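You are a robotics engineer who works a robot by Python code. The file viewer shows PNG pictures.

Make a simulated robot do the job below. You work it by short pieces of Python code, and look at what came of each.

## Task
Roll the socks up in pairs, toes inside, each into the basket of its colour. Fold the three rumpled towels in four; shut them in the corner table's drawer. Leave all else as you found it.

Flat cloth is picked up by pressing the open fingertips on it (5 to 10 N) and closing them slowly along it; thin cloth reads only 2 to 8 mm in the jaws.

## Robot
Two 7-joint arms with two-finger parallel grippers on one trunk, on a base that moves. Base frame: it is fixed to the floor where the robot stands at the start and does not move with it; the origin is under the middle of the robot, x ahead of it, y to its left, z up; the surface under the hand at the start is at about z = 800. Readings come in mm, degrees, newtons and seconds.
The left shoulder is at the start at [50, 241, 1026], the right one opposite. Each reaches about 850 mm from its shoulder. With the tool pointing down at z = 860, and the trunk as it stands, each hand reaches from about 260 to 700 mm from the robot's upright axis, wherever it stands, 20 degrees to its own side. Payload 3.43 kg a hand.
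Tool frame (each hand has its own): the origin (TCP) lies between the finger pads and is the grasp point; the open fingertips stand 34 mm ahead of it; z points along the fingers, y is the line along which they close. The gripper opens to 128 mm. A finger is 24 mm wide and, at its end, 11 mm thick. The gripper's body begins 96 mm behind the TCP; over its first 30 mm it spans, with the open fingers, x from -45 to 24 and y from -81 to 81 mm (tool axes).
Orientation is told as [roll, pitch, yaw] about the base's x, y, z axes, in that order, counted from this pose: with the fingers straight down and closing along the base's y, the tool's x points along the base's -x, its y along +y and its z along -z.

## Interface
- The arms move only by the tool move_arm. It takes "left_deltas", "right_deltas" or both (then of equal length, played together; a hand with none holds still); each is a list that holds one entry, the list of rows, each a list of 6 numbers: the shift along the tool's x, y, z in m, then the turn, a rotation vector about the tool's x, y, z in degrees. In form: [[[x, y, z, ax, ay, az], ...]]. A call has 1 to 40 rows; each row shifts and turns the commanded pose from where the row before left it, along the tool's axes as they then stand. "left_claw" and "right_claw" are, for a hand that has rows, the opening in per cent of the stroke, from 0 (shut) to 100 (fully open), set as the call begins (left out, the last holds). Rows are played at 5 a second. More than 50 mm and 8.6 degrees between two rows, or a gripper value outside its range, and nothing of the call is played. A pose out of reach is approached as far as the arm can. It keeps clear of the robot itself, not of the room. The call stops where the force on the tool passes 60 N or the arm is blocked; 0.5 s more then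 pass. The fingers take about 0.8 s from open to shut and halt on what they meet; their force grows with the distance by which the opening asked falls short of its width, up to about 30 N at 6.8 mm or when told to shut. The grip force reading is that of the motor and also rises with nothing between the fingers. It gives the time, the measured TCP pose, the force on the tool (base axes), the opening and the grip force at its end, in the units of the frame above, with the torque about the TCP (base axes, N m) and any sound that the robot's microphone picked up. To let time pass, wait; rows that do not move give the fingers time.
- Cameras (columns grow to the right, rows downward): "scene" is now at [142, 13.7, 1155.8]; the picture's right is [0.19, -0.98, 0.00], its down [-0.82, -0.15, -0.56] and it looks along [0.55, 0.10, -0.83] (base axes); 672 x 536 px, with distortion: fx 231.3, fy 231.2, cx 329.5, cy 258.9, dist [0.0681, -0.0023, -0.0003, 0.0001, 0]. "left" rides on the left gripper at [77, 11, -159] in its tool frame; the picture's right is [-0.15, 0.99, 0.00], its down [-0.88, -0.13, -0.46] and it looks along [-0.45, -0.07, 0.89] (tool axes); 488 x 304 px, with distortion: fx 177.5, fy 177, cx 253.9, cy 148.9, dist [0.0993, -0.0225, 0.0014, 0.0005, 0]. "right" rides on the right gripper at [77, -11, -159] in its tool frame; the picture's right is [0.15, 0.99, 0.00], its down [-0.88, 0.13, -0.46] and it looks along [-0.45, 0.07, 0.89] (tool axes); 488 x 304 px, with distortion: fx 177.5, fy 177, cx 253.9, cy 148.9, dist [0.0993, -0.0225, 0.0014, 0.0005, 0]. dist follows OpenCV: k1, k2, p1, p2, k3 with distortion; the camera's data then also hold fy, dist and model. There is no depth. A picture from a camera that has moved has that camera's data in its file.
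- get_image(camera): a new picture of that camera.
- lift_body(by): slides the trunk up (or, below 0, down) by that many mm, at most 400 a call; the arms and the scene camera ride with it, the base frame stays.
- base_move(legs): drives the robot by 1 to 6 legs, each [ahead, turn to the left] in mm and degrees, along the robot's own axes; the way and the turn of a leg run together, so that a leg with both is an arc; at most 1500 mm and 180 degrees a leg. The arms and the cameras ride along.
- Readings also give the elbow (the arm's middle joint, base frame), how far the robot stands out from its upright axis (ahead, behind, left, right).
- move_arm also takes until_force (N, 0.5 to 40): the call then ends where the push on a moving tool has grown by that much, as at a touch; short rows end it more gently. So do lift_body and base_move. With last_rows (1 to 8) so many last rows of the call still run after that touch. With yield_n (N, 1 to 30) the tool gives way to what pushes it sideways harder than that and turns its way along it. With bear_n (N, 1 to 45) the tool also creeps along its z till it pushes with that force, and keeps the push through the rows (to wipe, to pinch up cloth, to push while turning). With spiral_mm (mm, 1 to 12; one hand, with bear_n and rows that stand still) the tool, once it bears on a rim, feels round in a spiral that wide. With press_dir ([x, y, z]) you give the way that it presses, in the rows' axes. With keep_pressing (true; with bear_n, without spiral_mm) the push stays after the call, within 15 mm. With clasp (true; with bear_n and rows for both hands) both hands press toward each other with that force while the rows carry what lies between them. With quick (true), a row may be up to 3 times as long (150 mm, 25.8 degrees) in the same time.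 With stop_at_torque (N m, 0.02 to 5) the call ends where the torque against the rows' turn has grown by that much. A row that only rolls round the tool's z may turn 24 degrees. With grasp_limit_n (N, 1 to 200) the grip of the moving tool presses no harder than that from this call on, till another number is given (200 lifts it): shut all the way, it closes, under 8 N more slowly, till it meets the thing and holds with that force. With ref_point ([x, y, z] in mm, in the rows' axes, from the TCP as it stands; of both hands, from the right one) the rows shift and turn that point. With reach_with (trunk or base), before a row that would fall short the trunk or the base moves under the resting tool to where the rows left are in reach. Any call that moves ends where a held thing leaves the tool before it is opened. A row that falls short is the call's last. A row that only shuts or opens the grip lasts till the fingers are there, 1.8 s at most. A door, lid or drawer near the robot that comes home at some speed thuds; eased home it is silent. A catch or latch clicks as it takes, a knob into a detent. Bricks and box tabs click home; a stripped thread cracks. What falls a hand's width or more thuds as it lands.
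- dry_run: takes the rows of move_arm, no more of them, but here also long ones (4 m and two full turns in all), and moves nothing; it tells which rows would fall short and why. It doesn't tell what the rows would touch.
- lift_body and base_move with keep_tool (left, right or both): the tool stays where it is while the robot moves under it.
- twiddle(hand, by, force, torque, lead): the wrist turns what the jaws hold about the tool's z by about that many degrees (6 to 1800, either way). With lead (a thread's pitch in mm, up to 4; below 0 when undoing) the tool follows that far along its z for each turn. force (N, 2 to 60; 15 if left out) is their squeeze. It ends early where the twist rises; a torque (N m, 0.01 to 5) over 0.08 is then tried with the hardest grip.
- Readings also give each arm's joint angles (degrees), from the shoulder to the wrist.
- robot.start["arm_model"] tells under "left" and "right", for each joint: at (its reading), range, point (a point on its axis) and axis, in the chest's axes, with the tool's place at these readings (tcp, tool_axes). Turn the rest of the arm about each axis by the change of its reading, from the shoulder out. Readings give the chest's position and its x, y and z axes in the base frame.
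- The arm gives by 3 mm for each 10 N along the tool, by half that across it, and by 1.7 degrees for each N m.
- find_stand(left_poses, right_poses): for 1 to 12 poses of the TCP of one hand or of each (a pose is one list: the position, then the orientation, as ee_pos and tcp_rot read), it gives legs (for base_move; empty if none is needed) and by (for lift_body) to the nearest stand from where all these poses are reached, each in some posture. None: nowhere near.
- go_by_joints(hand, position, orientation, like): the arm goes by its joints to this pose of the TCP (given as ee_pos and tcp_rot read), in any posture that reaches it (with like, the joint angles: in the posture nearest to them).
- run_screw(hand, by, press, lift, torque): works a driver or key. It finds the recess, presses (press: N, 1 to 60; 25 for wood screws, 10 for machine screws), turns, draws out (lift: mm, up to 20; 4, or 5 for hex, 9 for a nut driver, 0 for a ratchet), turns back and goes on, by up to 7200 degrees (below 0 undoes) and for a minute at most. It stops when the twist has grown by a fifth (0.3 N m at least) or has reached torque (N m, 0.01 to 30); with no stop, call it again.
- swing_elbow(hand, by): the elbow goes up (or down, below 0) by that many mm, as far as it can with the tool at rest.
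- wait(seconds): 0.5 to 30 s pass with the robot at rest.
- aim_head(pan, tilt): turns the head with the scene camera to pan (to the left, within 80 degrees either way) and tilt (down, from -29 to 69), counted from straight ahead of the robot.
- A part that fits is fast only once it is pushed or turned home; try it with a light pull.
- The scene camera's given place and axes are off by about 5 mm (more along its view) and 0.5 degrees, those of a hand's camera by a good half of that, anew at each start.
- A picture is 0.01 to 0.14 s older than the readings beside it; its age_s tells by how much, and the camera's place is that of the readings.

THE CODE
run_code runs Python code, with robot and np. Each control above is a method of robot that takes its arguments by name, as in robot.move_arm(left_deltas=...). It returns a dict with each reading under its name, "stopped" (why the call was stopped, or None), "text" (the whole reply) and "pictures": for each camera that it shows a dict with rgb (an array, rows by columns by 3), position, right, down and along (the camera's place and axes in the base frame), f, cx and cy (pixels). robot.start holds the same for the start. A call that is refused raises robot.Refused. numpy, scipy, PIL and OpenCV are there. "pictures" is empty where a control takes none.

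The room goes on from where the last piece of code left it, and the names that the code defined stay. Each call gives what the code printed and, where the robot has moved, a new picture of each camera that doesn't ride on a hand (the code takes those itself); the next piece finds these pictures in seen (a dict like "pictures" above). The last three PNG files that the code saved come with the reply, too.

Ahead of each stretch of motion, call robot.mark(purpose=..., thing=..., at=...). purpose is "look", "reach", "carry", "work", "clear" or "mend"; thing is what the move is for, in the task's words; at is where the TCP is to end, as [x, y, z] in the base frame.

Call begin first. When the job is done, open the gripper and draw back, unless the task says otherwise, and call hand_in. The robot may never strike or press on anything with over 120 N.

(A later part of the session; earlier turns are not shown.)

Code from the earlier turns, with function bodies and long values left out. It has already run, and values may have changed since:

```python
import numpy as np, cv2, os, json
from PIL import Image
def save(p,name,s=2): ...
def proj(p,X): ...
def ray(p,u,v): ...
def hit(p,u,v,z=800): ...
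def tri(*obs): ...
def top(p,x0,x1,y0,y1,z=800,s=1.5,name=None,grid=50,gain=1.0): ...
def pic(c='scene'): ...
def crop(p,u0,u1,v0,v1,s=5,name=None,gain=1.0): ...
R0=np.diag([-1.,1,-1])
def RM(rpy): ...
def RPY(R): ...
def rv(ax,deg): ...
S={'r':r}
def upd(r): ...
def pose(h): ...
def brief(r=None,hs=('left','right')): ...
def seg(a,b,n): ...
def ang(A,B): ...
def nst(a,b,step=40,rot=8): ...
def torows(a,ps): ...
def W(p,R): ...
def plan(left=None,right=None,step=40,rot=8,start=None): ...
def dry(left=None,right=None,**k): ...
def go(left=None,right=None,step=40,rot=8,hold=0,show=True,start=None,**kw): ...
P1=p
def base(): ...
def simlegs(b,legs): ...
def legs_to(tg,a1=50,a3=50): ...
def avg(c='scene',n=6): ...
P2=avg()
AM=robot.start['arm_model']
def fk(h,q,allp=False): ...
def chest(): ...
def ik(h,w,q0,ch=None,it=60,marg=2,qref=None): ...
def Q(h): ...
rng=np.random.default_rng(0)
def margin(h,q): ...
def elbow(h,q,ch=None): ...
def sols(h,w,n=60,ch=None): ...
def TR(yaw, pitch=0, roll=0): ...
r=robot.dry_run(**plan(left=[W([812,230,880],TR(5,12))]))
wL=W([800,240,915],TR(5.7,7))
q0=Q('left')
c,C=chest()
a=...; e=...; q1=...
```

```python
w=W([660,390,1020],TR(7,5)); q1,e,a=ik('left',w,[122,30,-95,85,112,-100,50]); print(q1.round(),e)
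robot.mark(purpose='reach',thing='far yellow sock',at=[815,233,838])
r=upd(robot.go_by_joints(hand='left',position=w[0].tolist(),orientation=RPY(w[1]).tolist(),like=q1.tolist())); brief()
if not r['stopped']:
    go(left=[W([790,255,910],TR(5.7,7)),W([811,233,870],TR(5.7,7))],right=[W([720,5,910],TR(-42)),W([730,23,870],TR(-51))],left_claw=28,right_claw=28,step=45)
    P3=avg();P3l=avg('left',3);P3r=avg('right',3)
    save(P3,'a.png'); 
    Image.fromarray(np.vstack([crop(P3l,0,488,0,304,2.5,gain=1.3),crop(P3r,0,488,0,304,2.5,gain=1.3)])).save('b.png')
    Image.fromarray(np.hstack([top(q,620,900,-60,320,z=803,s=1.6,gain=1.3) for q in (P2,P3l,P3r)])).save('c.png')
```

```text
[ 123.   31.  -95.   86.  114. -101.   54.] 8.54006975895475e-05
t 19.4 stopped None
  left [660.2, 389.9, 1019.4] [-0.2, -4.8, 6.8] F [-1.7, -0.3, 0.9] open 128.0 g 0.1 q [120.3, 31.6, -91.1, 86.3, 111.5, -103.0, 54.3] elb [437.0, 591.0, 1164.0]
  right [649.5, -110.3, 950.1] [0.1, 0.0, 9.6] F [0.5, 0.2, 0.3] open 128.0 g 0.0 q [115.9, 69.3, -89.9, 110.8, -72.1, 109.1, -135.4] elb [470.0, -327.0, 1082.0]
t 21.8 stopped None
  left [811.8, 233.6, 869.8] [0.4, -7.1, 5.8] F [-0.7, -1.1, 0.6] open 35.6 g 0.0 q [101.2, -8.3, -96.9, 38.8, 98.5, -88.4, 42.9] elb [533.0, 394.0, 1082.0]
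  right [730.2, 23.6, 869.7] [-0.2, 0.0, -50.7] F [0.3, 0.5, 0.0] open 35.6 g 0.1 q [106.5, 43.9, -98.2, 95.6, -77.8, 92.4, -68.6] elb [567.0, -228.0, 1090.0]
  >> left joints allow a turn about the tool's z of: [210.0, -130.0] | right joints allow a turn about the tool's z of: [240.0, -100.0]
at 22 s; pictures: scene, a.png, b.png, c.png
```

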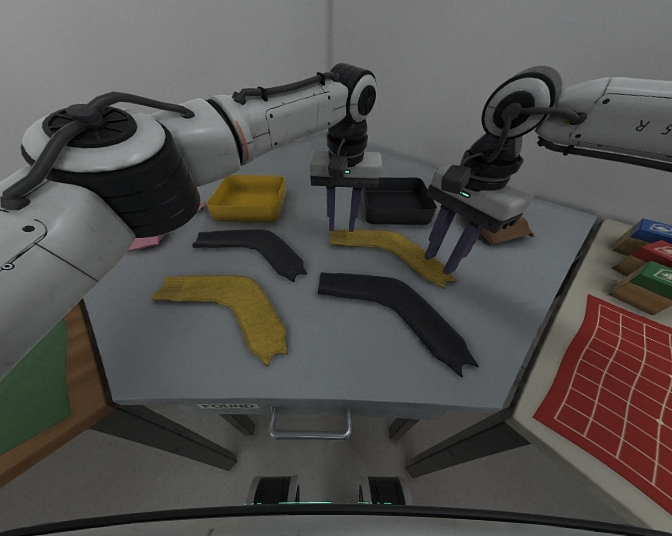

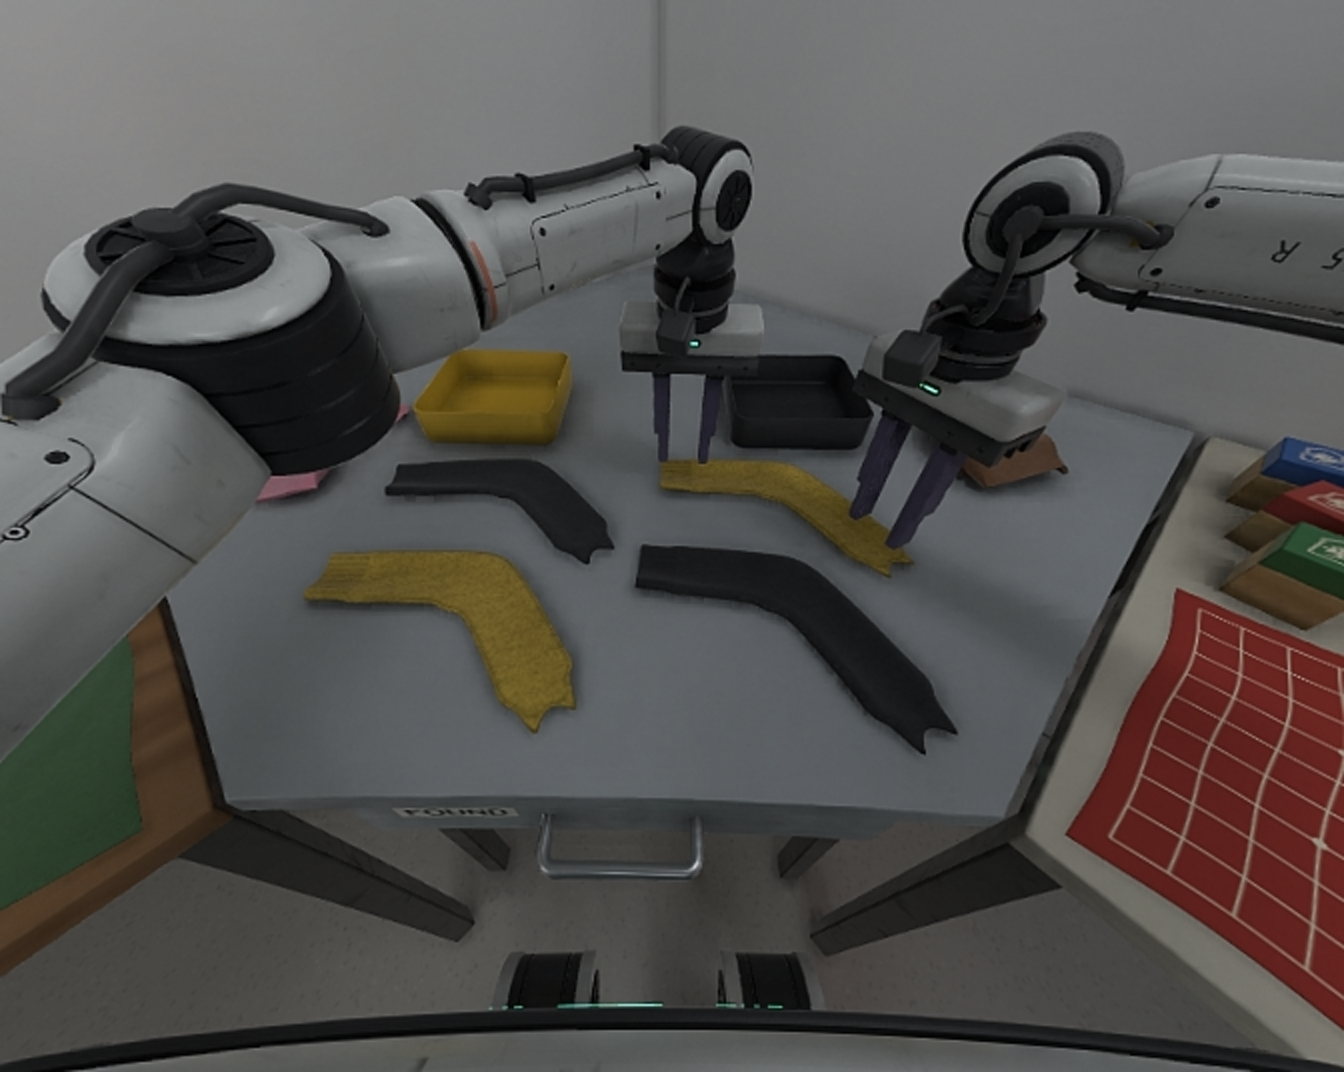

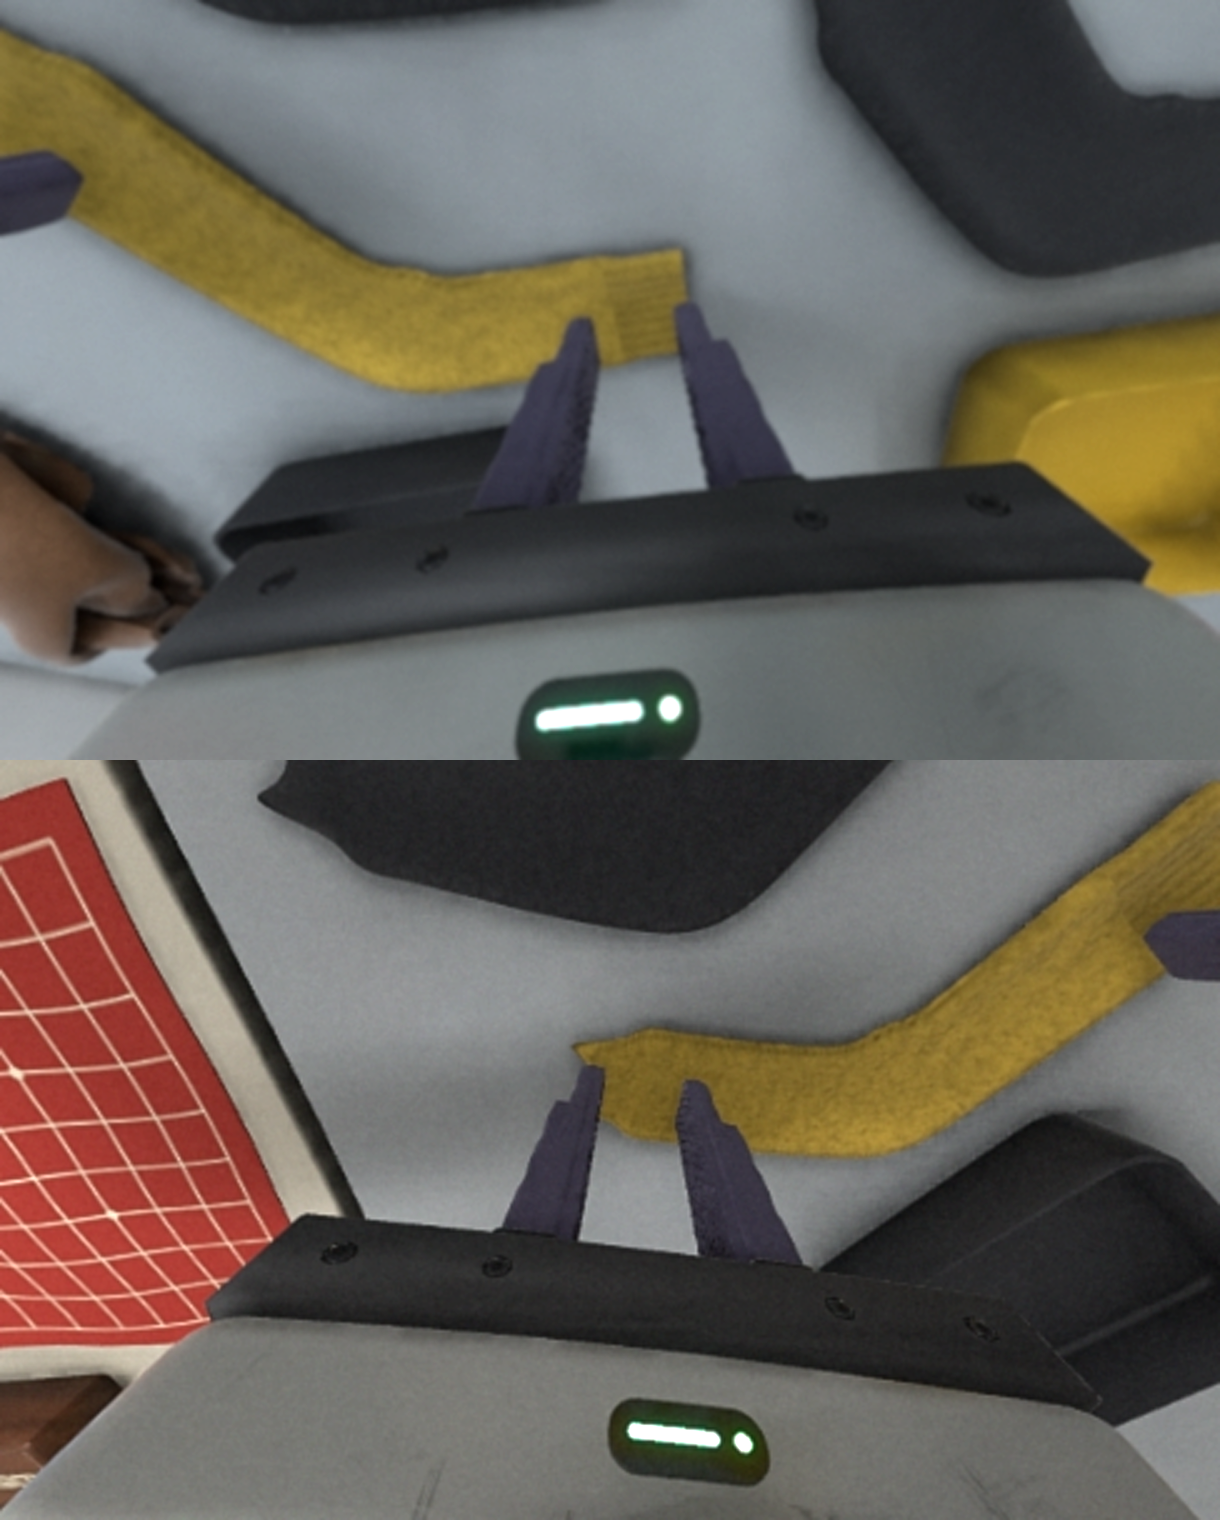

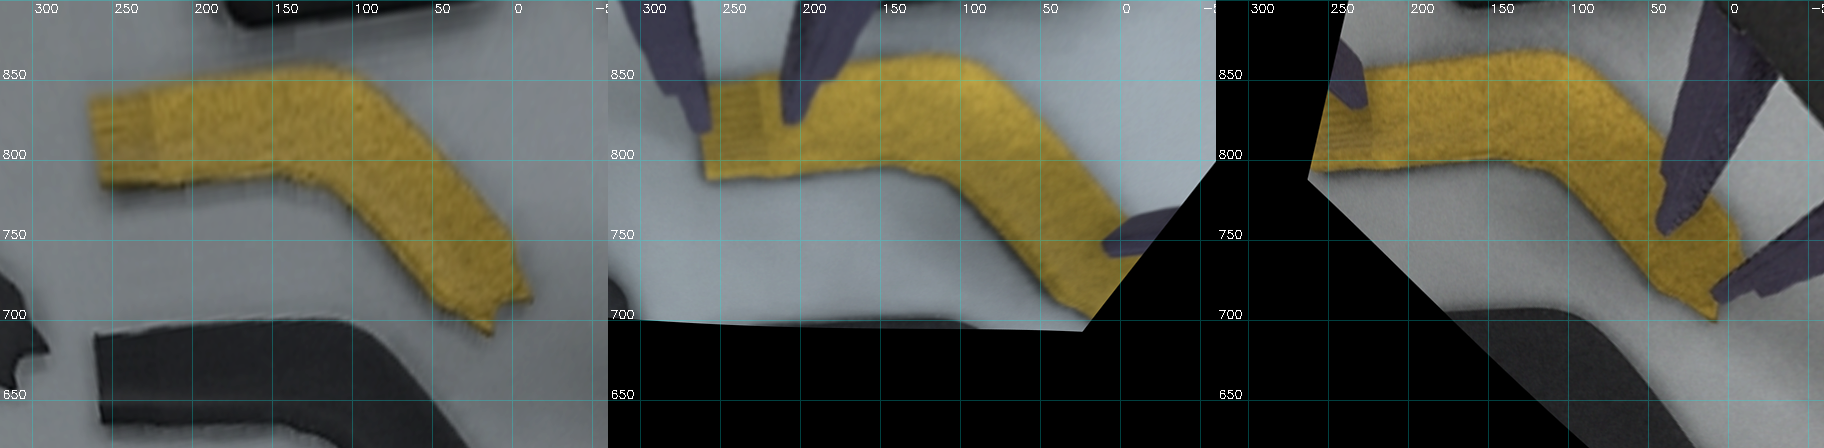

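```python
def tips(h,w=None,op=None):
    p,R=w or pose(h); op=S['r'][h+'_opening'] if op is None else op
    return [np.array([p+R@np.array([x,s*(op/2+d),34]) for x,d in[(12,0),(12,11),(-12,11),(-12,0)]]) for s in(1,-1)]
def zoom(p,X,half=30,s=10,polys=(),gain=1.5):
    u,v=proj(p,X); u0=int(u-half);v0=int(v-half)
    M=np.array([[s,0,-u0*s],[0,s,-v0*s]],float)
    im=cv2.warpAffine(np.ascontiguousarray(p['rgb']),M,(2*half*s,2*half*s),flags=cv2.INTER_CUBIC)
    im=np.clip(im*gain,0,255).astype(np.uint8)
    for po in polys:
        uv=(proj(p,po)-[u0,v0])*s; cv2.polylines(im,[uv.round().astype(np.int32)],True,(255,0,0),1)
    return im
ims=[]
for p,h in[(P3,'left'),(P3,'right'),(P3l,'left'),(P3r,'right')]:
    t=tips(h); ims.append(zoom(p,np.mean(t,(0,1)),35,9,t))
Image.fromarray(np.vstack([np.hstack(ims[:2]),np.hstack(ims[2:])])).save('a.png')
```

```text
at 22 s; pictures: a.png
```

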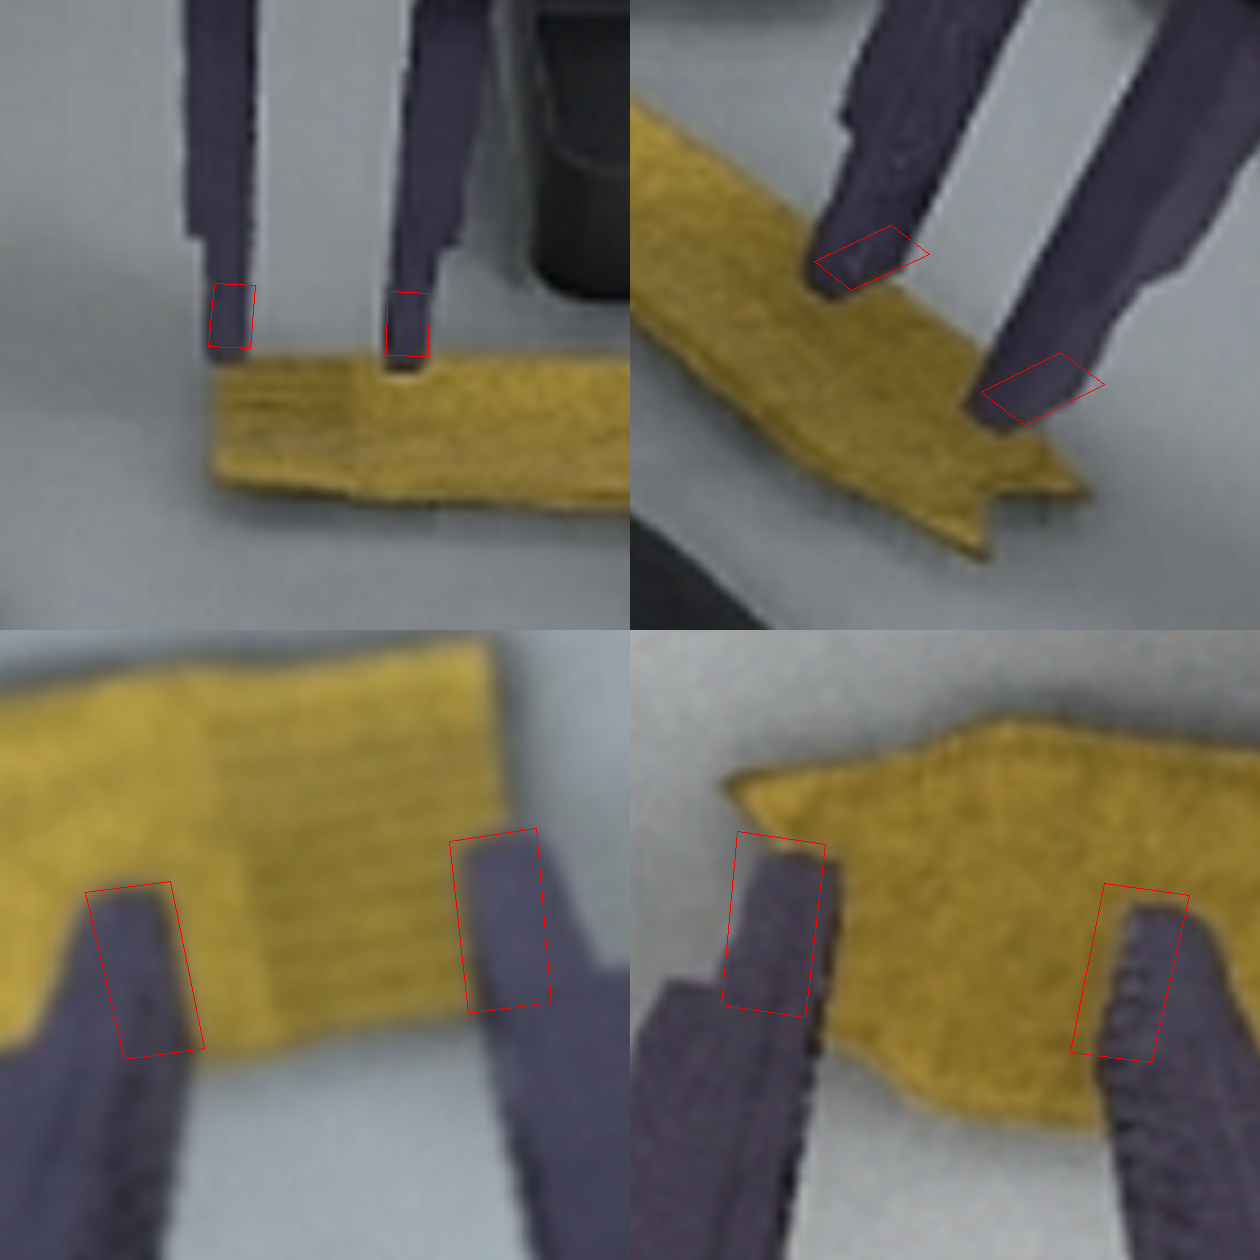

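```python
OFF={'scene':(-1.0,1.5),'left':(0,0.2),'right':(2.1,1.3)}
def fix(p,c):
    p=dict(p); p['cx']+=OFF[c][0]; p['cy']+=OFF[c][1]; return p
def pic(c='scene'): return fix(robot.get_image(camera=c)['pictures'][c],c)
P2=fix(P2,'scene');P3=fix(P3,'scene');P1=fix(P1,'scene')
Z=[[0.]*6]
def still(hs,n=2,show=True,**kw):
    r=upd(robot.move_arm(**{h+'_deltas':[Z*n] for h in hs},**kw))
    if show: brief(r,hs)
    return r
LR=('left','right')
robot.mark(purpose='reach',thing='far yellow sock',at=[817,230,838])
go(left=[W([817,230,846],TR(5.7,7))],right=[W([737,23,845],TR(-51))],step=14)
r=still(LR,8,bear_n=7)
```

```text
t 22.7 stopped None
  left [816.8, 229.9, 846.5] [-0.1, -7.2, 5.9] F [-1.9, 0.2, 1.5] open 35.6 g 0.2 q [99.4, -9.3, -99.5, 37.3, 99.5, -85.4, 42.3] elb [534.0, 389.0, 1072.0]
  right [736.6, 22.4, 845.1] [0.2, -0.2, -51.2] F [-0.8, 1.0, 1.3] open 35.6 g 0.0 q [103.9, 44.1, -99.2, 95.4, -80.3, 89.5, -68.6] elb [569.0, -228.0, 1079.0]
  >> left joints allow a turn about the tool's z of: [210.0, -130.0] | right joints allow a turn about the tool's z of: [240.0, -100.0]
t 24.5 stopped None
  left [817.3, 230.5, 838.0] [-0.1, -7.3, 5.9] F [-0.6, -0.6, 4.2] open 35.6 g 0.1 q [98.4, -9.1, -99.6, 37.6, 98.9, -84.5, 42.6] elb [535.0, 390.0, 1067.0]
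  right [737.0, 22.8, 836.0] [0.4, -0.3, -51.2] F [-0.5, -0.6, 6.8] open 35.6 g 0.0 q [102.9, 44.1, -99.5, 95.6, -81.2, 88.4, -68.5] elb [570.0, -228.0, 1075.0]
  >> left joints allow a turn about the tool's z of: [210.0, -130.0] | right joints allow a turn about the tool's z of: [240.0, -100.0]
at 25 s; pictures: scene
```

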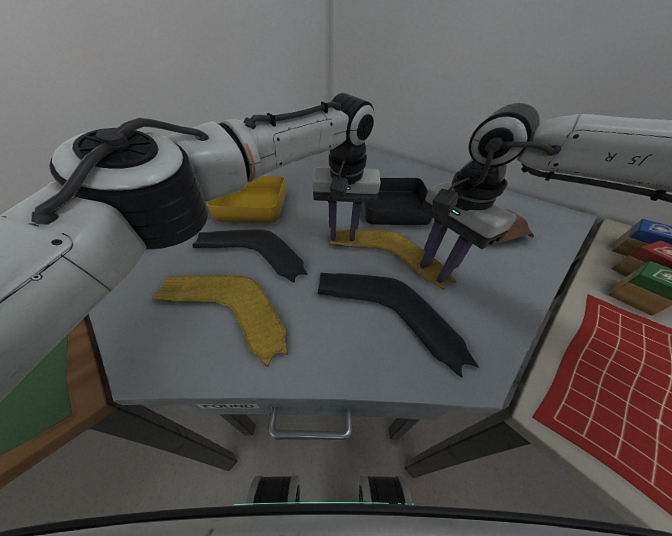

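```python
def views(hs=LR,X=None,half=60,name='a.png'):
    p=avg('scene',3); S['p']=p
    ims=[]
    for h in hs:
        q=avg(h,2); S[h]=q; ims.append(crop(q,94,414,20,220,2.5,gain=1.4))
    if X is None: X=np.mean([pose(h)[0] for h in hs],0)-[0,0,30]
    z=zoom(p,X,half,max(1,1000//(2*half)),gain=1.5)
    z=cv2.resize(z,(1000,1000))
    a=np.vstack(ims); 
    if len(a)<1000: a=np.vstack([a,np.zeros((1000-len(a),800,3),np.uint8)])
    Image.fromarray(np.hstack([z,a])).save(name)
r=still(LR,7,bear_n=7,left_claw=0,right_claw=0,grasp_limit_n=20)
views(half=83)
```

```text
t 27.5 stopped None
  left [818.0, 229.6, 837.8] [-0.3, -7.1, 5.7] F [-1.2, -1.9, 5.8] open 3.7 g 18.6 q [98.1, -9.7, -99.2, 36.3, 98.8, -84.9, 41.6] elb [535.0, 387.0, 1065.0]
  right [737.3, 23.4, 836.0] [0.8, -0.1, -51.0] F [0.2, 1.8, 8.2] open 3.4 g 18.7 q [102.7, 44.3, -99.3, 95.8, -81.3, 88.1, -68.7] elb [569.0, -229.0, 1074.0]
  >> left joints allow a turn about the tool's z of: [210.0, -130.0] | right joints allow a turn about the tool's z of: [240.0, -100.0]
at 28 s; pictures: scene, a.png
```

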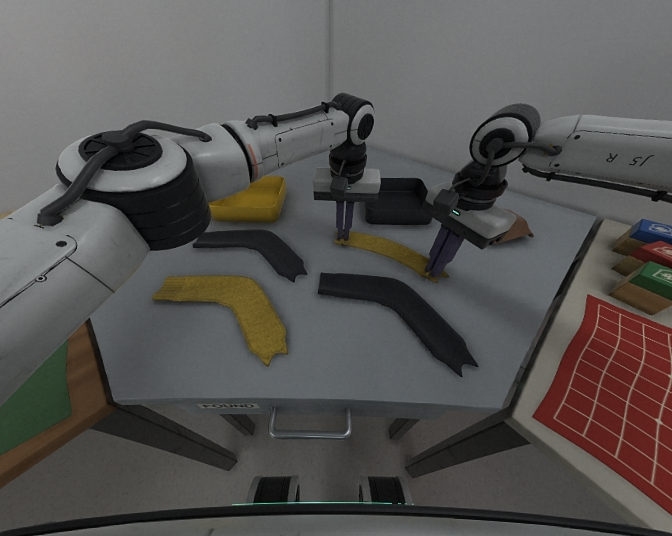

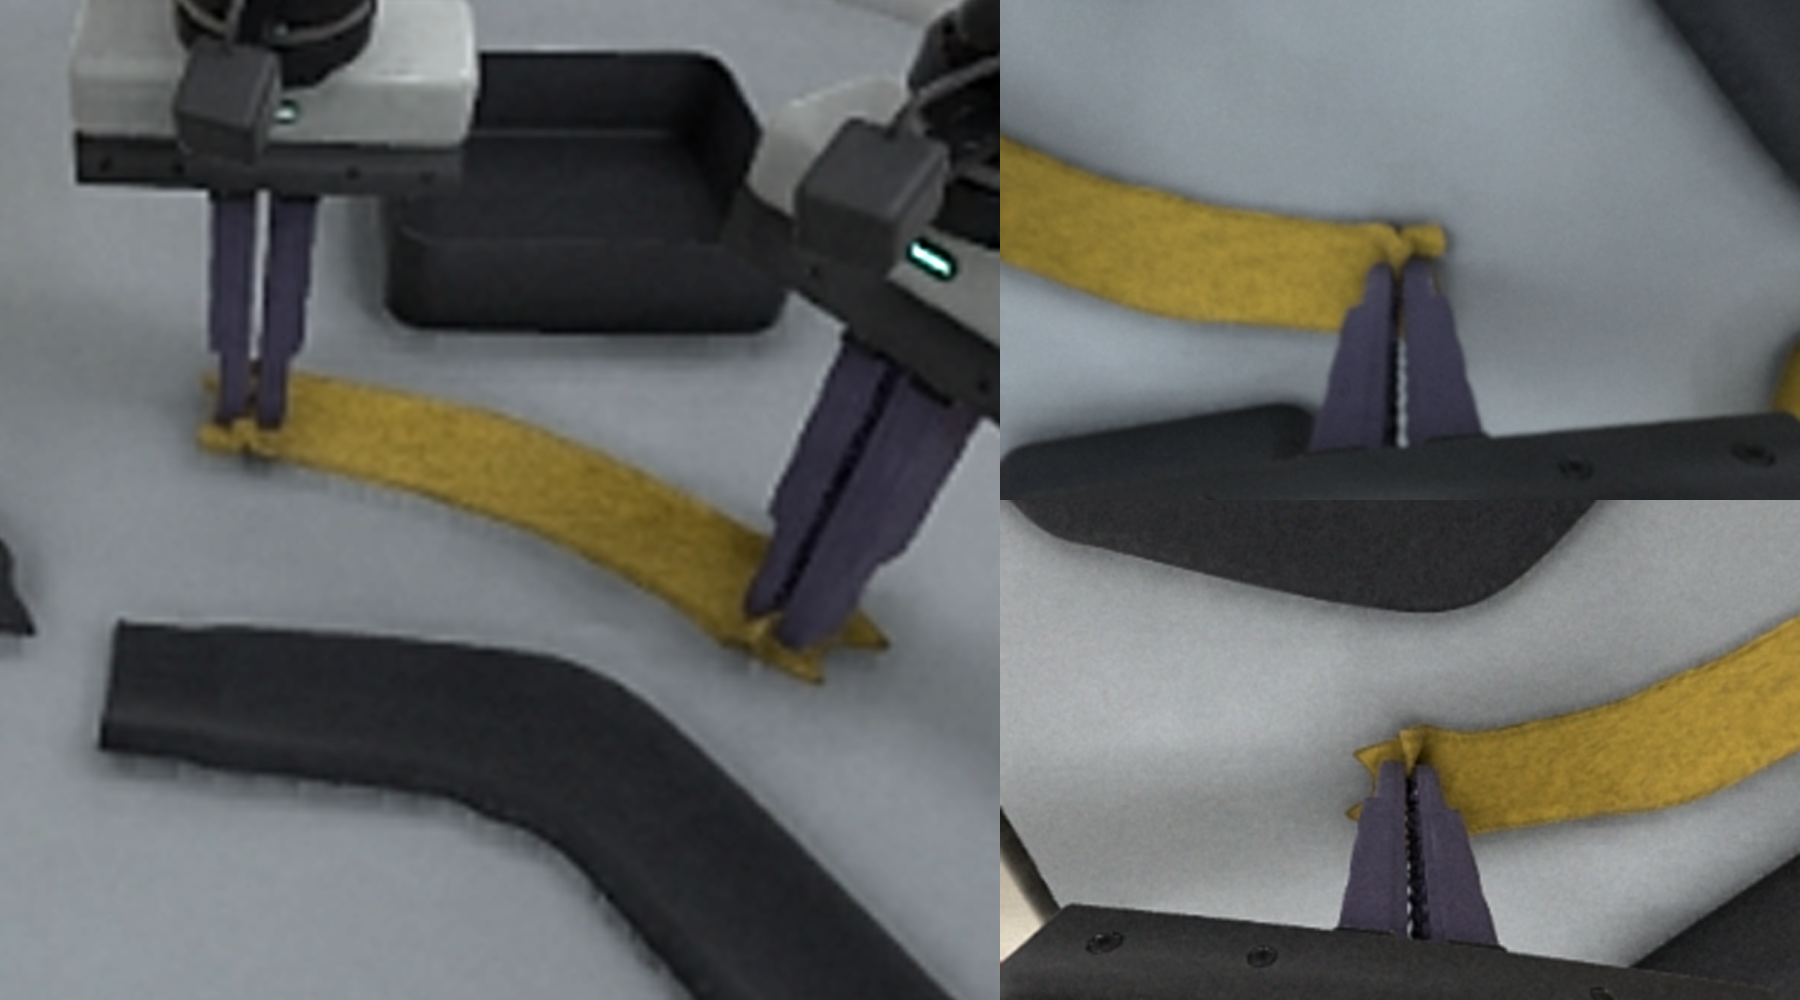

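```python
from scipy import ndimage as ndi
from scipy.spatial import cKDTree
def maskpts(p,seed,kind,box,z=803):
    x0,x1,y0,y1=box; im=top(p,x0,x1,y0,y1,z=z,s=1,grid=0).astype(float)
    m=(im[...,0]-im[...,2]>30) if kind=='y' else (im.mean(-1)<58)
    lab,n=ndi.label(m); l=lab[int(x1-seed[0]),int(y1-seed[1])]
    i,j=np.nonzero(lab==l); return np.c_[x1-i,y1-j].astype(float)
def reg(A,B):
    ca,cb=A.mean(0),B.mean(0)
    def ax(A):
        v=np.linalg.eigh(np.cov(A.T))[1][:,1]; v*=np.sign(v[1]); return np.degrees(np.arctan2(v[1],v[0]))
    d=ax(B)-ax(A); R=rv([0,0,1],d)
    return (lambda w:(R@(w[0]-np.r_[ca,0])+np.r_[cb,0],R@w[1])),d
box=(450,900,-60,640)
Yf=maskpts(P2,(825,150),'y',box);Yn=maskpts(P2,(620,450),'y',box);Bf=maskpts(P2,(775,450),'b',box);Bn=maskpts(P2,(670,150),'b',box)
print(len(Yf),len(Yn),len(Bf),len(Bn))
TY,dY=reg(Yf,Yn);TB,dB=reg(Bf,Bn);print(dY,dB)
yL=TY(W([821,230,838],TR(5.7)));yR=TY(W([737,23,836],TR(-51)))
print(yL[0],yR[0])
def off(w,dx=0,dy=0,dz=0,ty=0,tx=0,tz=0): return (w[0]+np.array([dx,dy,dz])+w[1]@np.array([tx,ty,tz]),w[1])
yLc=off(yL,ty=-16);yRc=off(yR,ty=16)
robot.mark(purpose='carry',thing='far yellow sock onto its twin',at=(yLc[0]+[0,0,4]).round().tolist())
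l0,r0=pose('left'),pose('right')
go(left=[off(l0,dx=-6,dz=30,ty=-10),off(l0,dx=-25,dy=20,dz=75,ty=-16),off(yLc,dx=45,dy=-25,dz=80)],right=[off(r0,dx=-6,dz=30,ty=10),off(r0,dx=-25,dy=20,dz=75,ty=16),off(yRc,dx=45,dy=-25,dz=80)],step=[20,25,40])
views(half=110)
```

```text
19512 19601 20420 20713
2.745311390138923 -10.86837356997033
[608.47623208 531.19475068 838.        ] [534.48719103 320.40902582 836.        ]
t 30.7 stopped None
  left [656.0, 490.6, 915.3] [0.3, 0.2, 8.5] F [-0.1, -0.2, -1.3] open 3.7 g 18.6 q [110.8, 45.8, -96.7, 91.4, 104.7, -98.2, 44.6] elb [406.0, 649.0, 1105.0]
  right [593.9, 306.6, 911.9] [-0.6, 0.1, -48.6] F [0.7, -0.1, 0.7] open 3.4 g 17.8 q [110.6, -1.4, -91.2, 81.2, -68.8, 91.7, -39.0] elb [589.0, 8.0, 1133.0]
  >> left joints allow a turn about the tool's z of: [210.0, -130.0] | right joints allow a turn about the tool's z of: [230.0, -130.0]
at 31 s; pictures: scene, a.png
```

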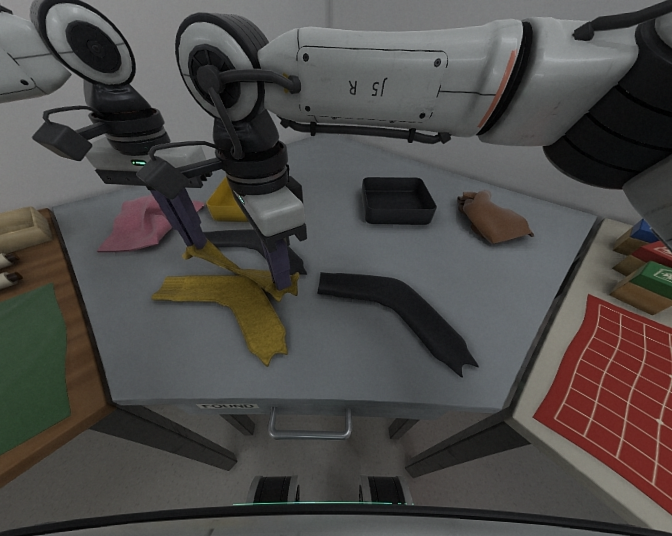

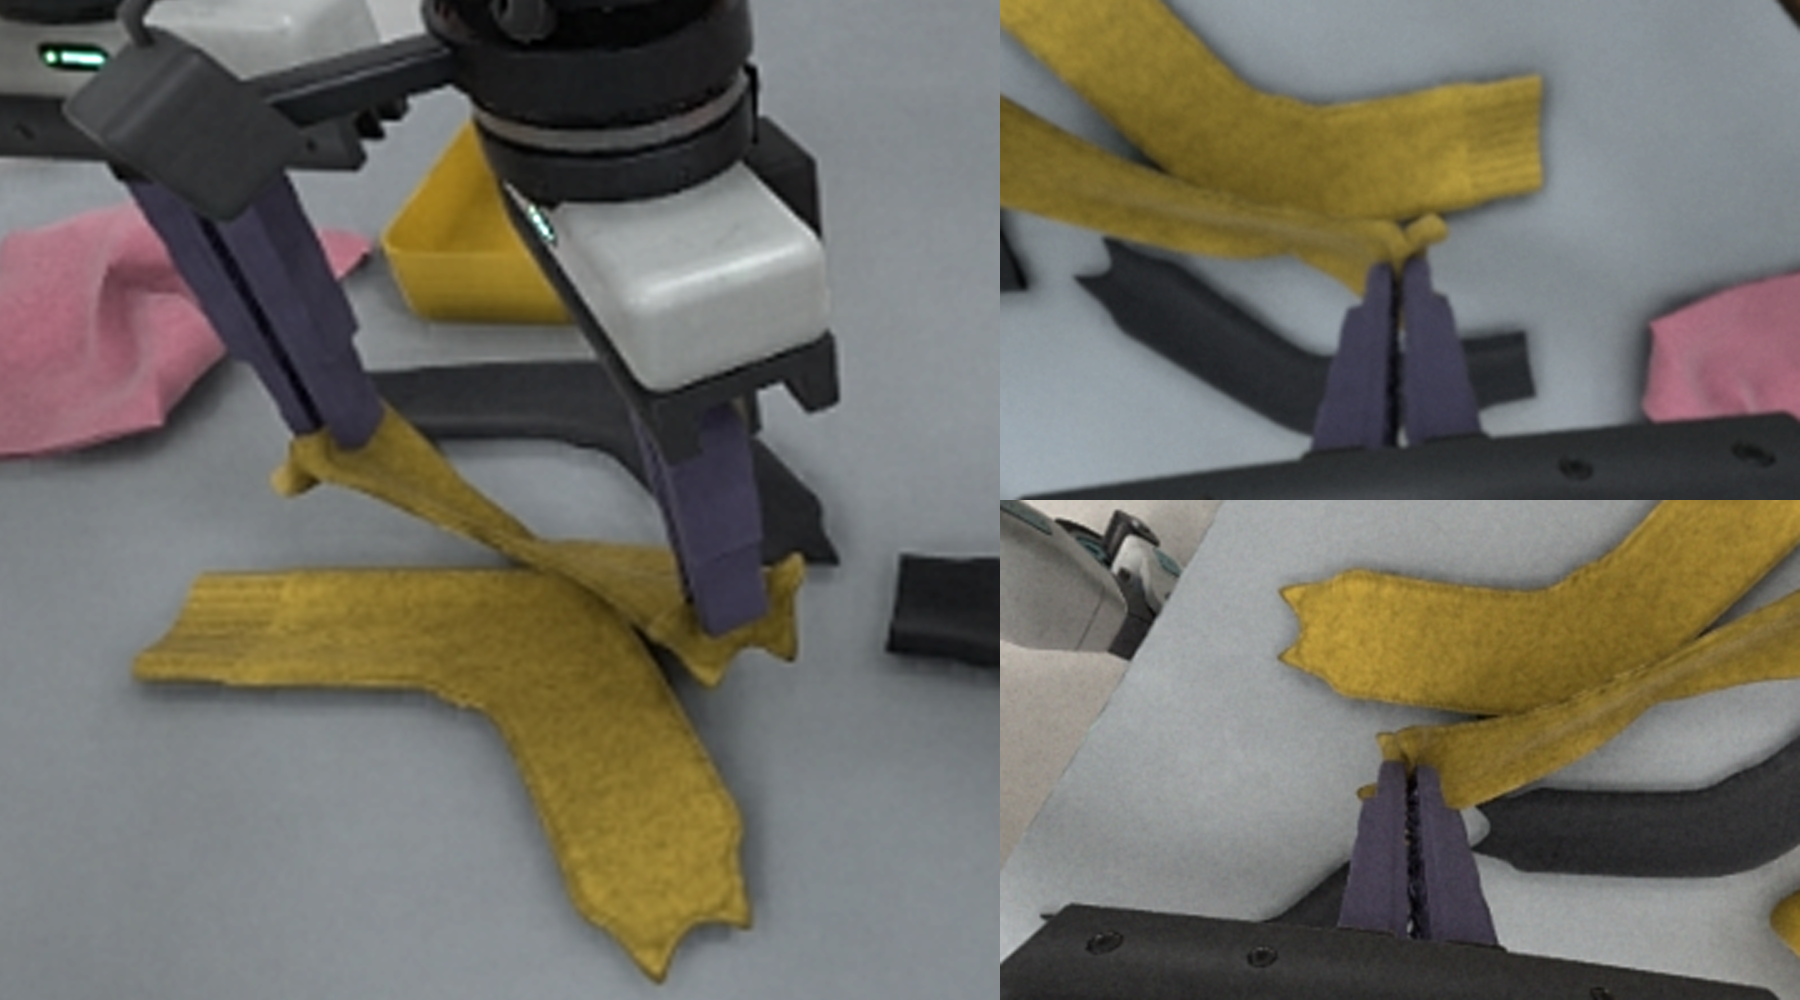

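```python
nrm=np.array([.95,-.32])
def arc(w,nrm,pts): return [off(w,dx=nrm[0]*a,dy=nrm[1]*a,dz=z) for a,z in pts]
pts=[(58,58),(35,42),(14,24),(0,8)]
go(left=arc(yLc,nrm,pts),right=arc(yRc,nrm,pts),step=16)
views(half=110)
```

```text
t 32.8 stopped None
  left [610.9, 515.2, 845.5] [-0.3, -0.3, 8.6] F [-1.4, -0.2, 1.9] open 3.7 g 18.3 q [105.8, 57.4, -100.0, 105.5, 99.1, -90.7, 46.4] elb [361.0, 684.0, 1073.0]
  right [546.3, 331.5, 844.5] [-0.2, -0.2, -48.1] F [-0.1, 0.5, 1.1] open 3.4 g 18.8 q [105.8, -6.6, -95.4, 87.3, -73.8, 84.0, -29.9] elb [589.0, 36.0, 1108.0]
  >> left joints allow a turn about the tool's z of: [220.0, -120.0] | right joints allow a turn about the tool's z of: [210.0, -140.0]
at 33 s; pictures: scene, a.png
```

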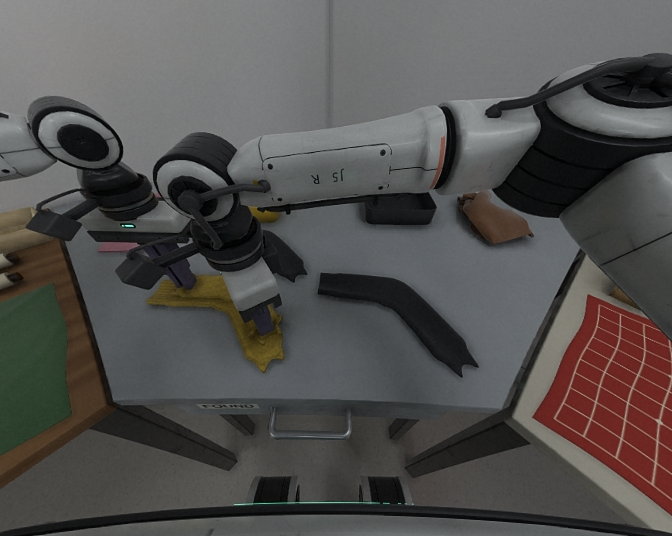

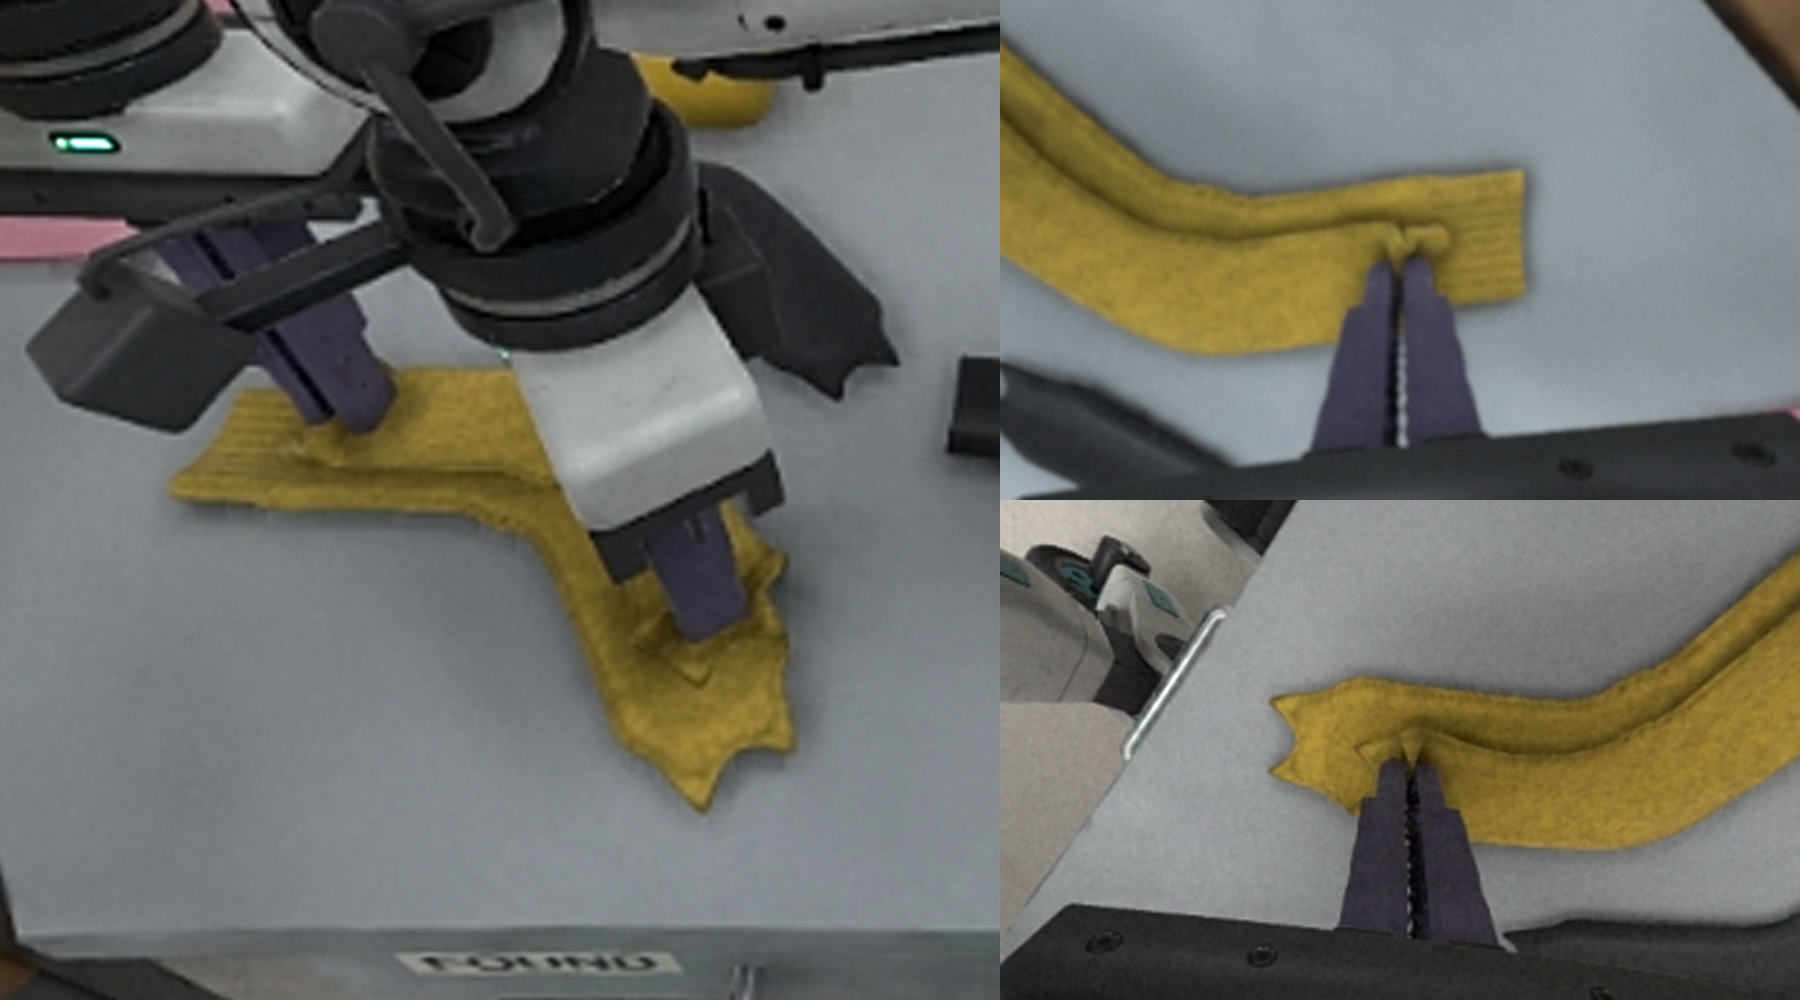

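```python
Image.fromarray(np.hstack([top(q,460,700,250,600,z=806,s=1.8,gain=1.4) for q in (P2,S['left'],S['right'])])).save('a.png')
```

```text
at 33 s; pictures: a.png
```

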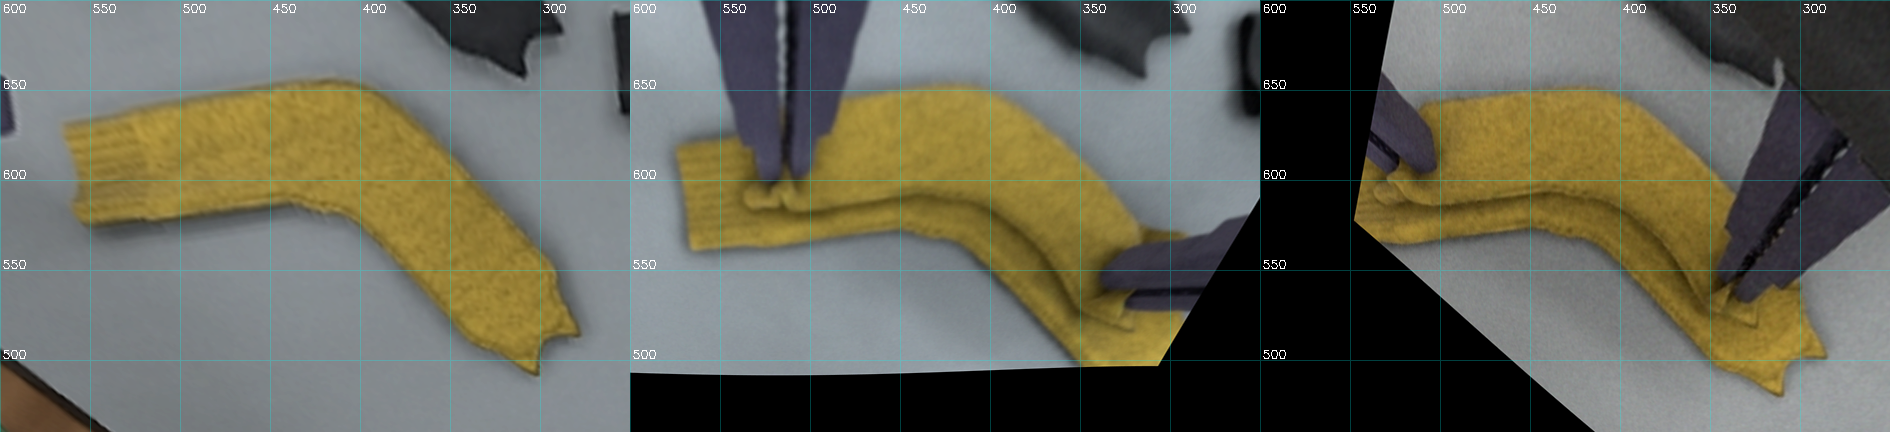

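```python
robot.mark(purpose='mend',thing='yellow sock, lined up on its twin',at=[596,523,843])
l0,r0=pose('left'),pose('right')
go(left=[off(l0,dx=-3,dy=2,dz=26,ty=4),off(l0,dx=-19,dy=9,dz=24,ty=4),off(l0,dx=-16,dy=8,dz=-3,ty=1)],right=[off(r0,dx=-3,dy=2,dz=26,ty=-4),off(r0,dx=-18,dy=9,dz=24,ty=-4),off(r0,dx=-15,dy=8,dz=-3,ty=-1)],step=14)
views(half=110,name='b.png')
Image.fromarray(np.hstack([top(q,460,700,250,600,z=806,s=1.8,gain=1.4) for q in (S['left'],S['right'])])).save('a.png')
```

```text
t 34.5 stopped None
  left [595.1, 524.6, 843.2] [-0.3, -0.3, 8.6] F [0.4, -0.2, 1.0] open 3.7 g 18.7 q [105.2, 61.0, -99.0, 108.6, 98.3, -91.4, 46.1] elb [344.0, 693.0, 1067.0]
  right [530.5, 338.4, 841.1] [-0.1, -0.1, -48.2] F [-0.4, 0.7, 1.0] open 3.4 g 18.4 q [105.7, -8.4, -95.2, 88.0, -74.0, 83.4, -27.4] elb [586.0, 45.0, 1107.0]
  >> left joints allow a turn about the tool's z of: [210.0, -120.0] | right joints allow a turn about the tool's z of: [190.0, -140.0]
at 34 s; pictures: scene, b.png, a.png
```

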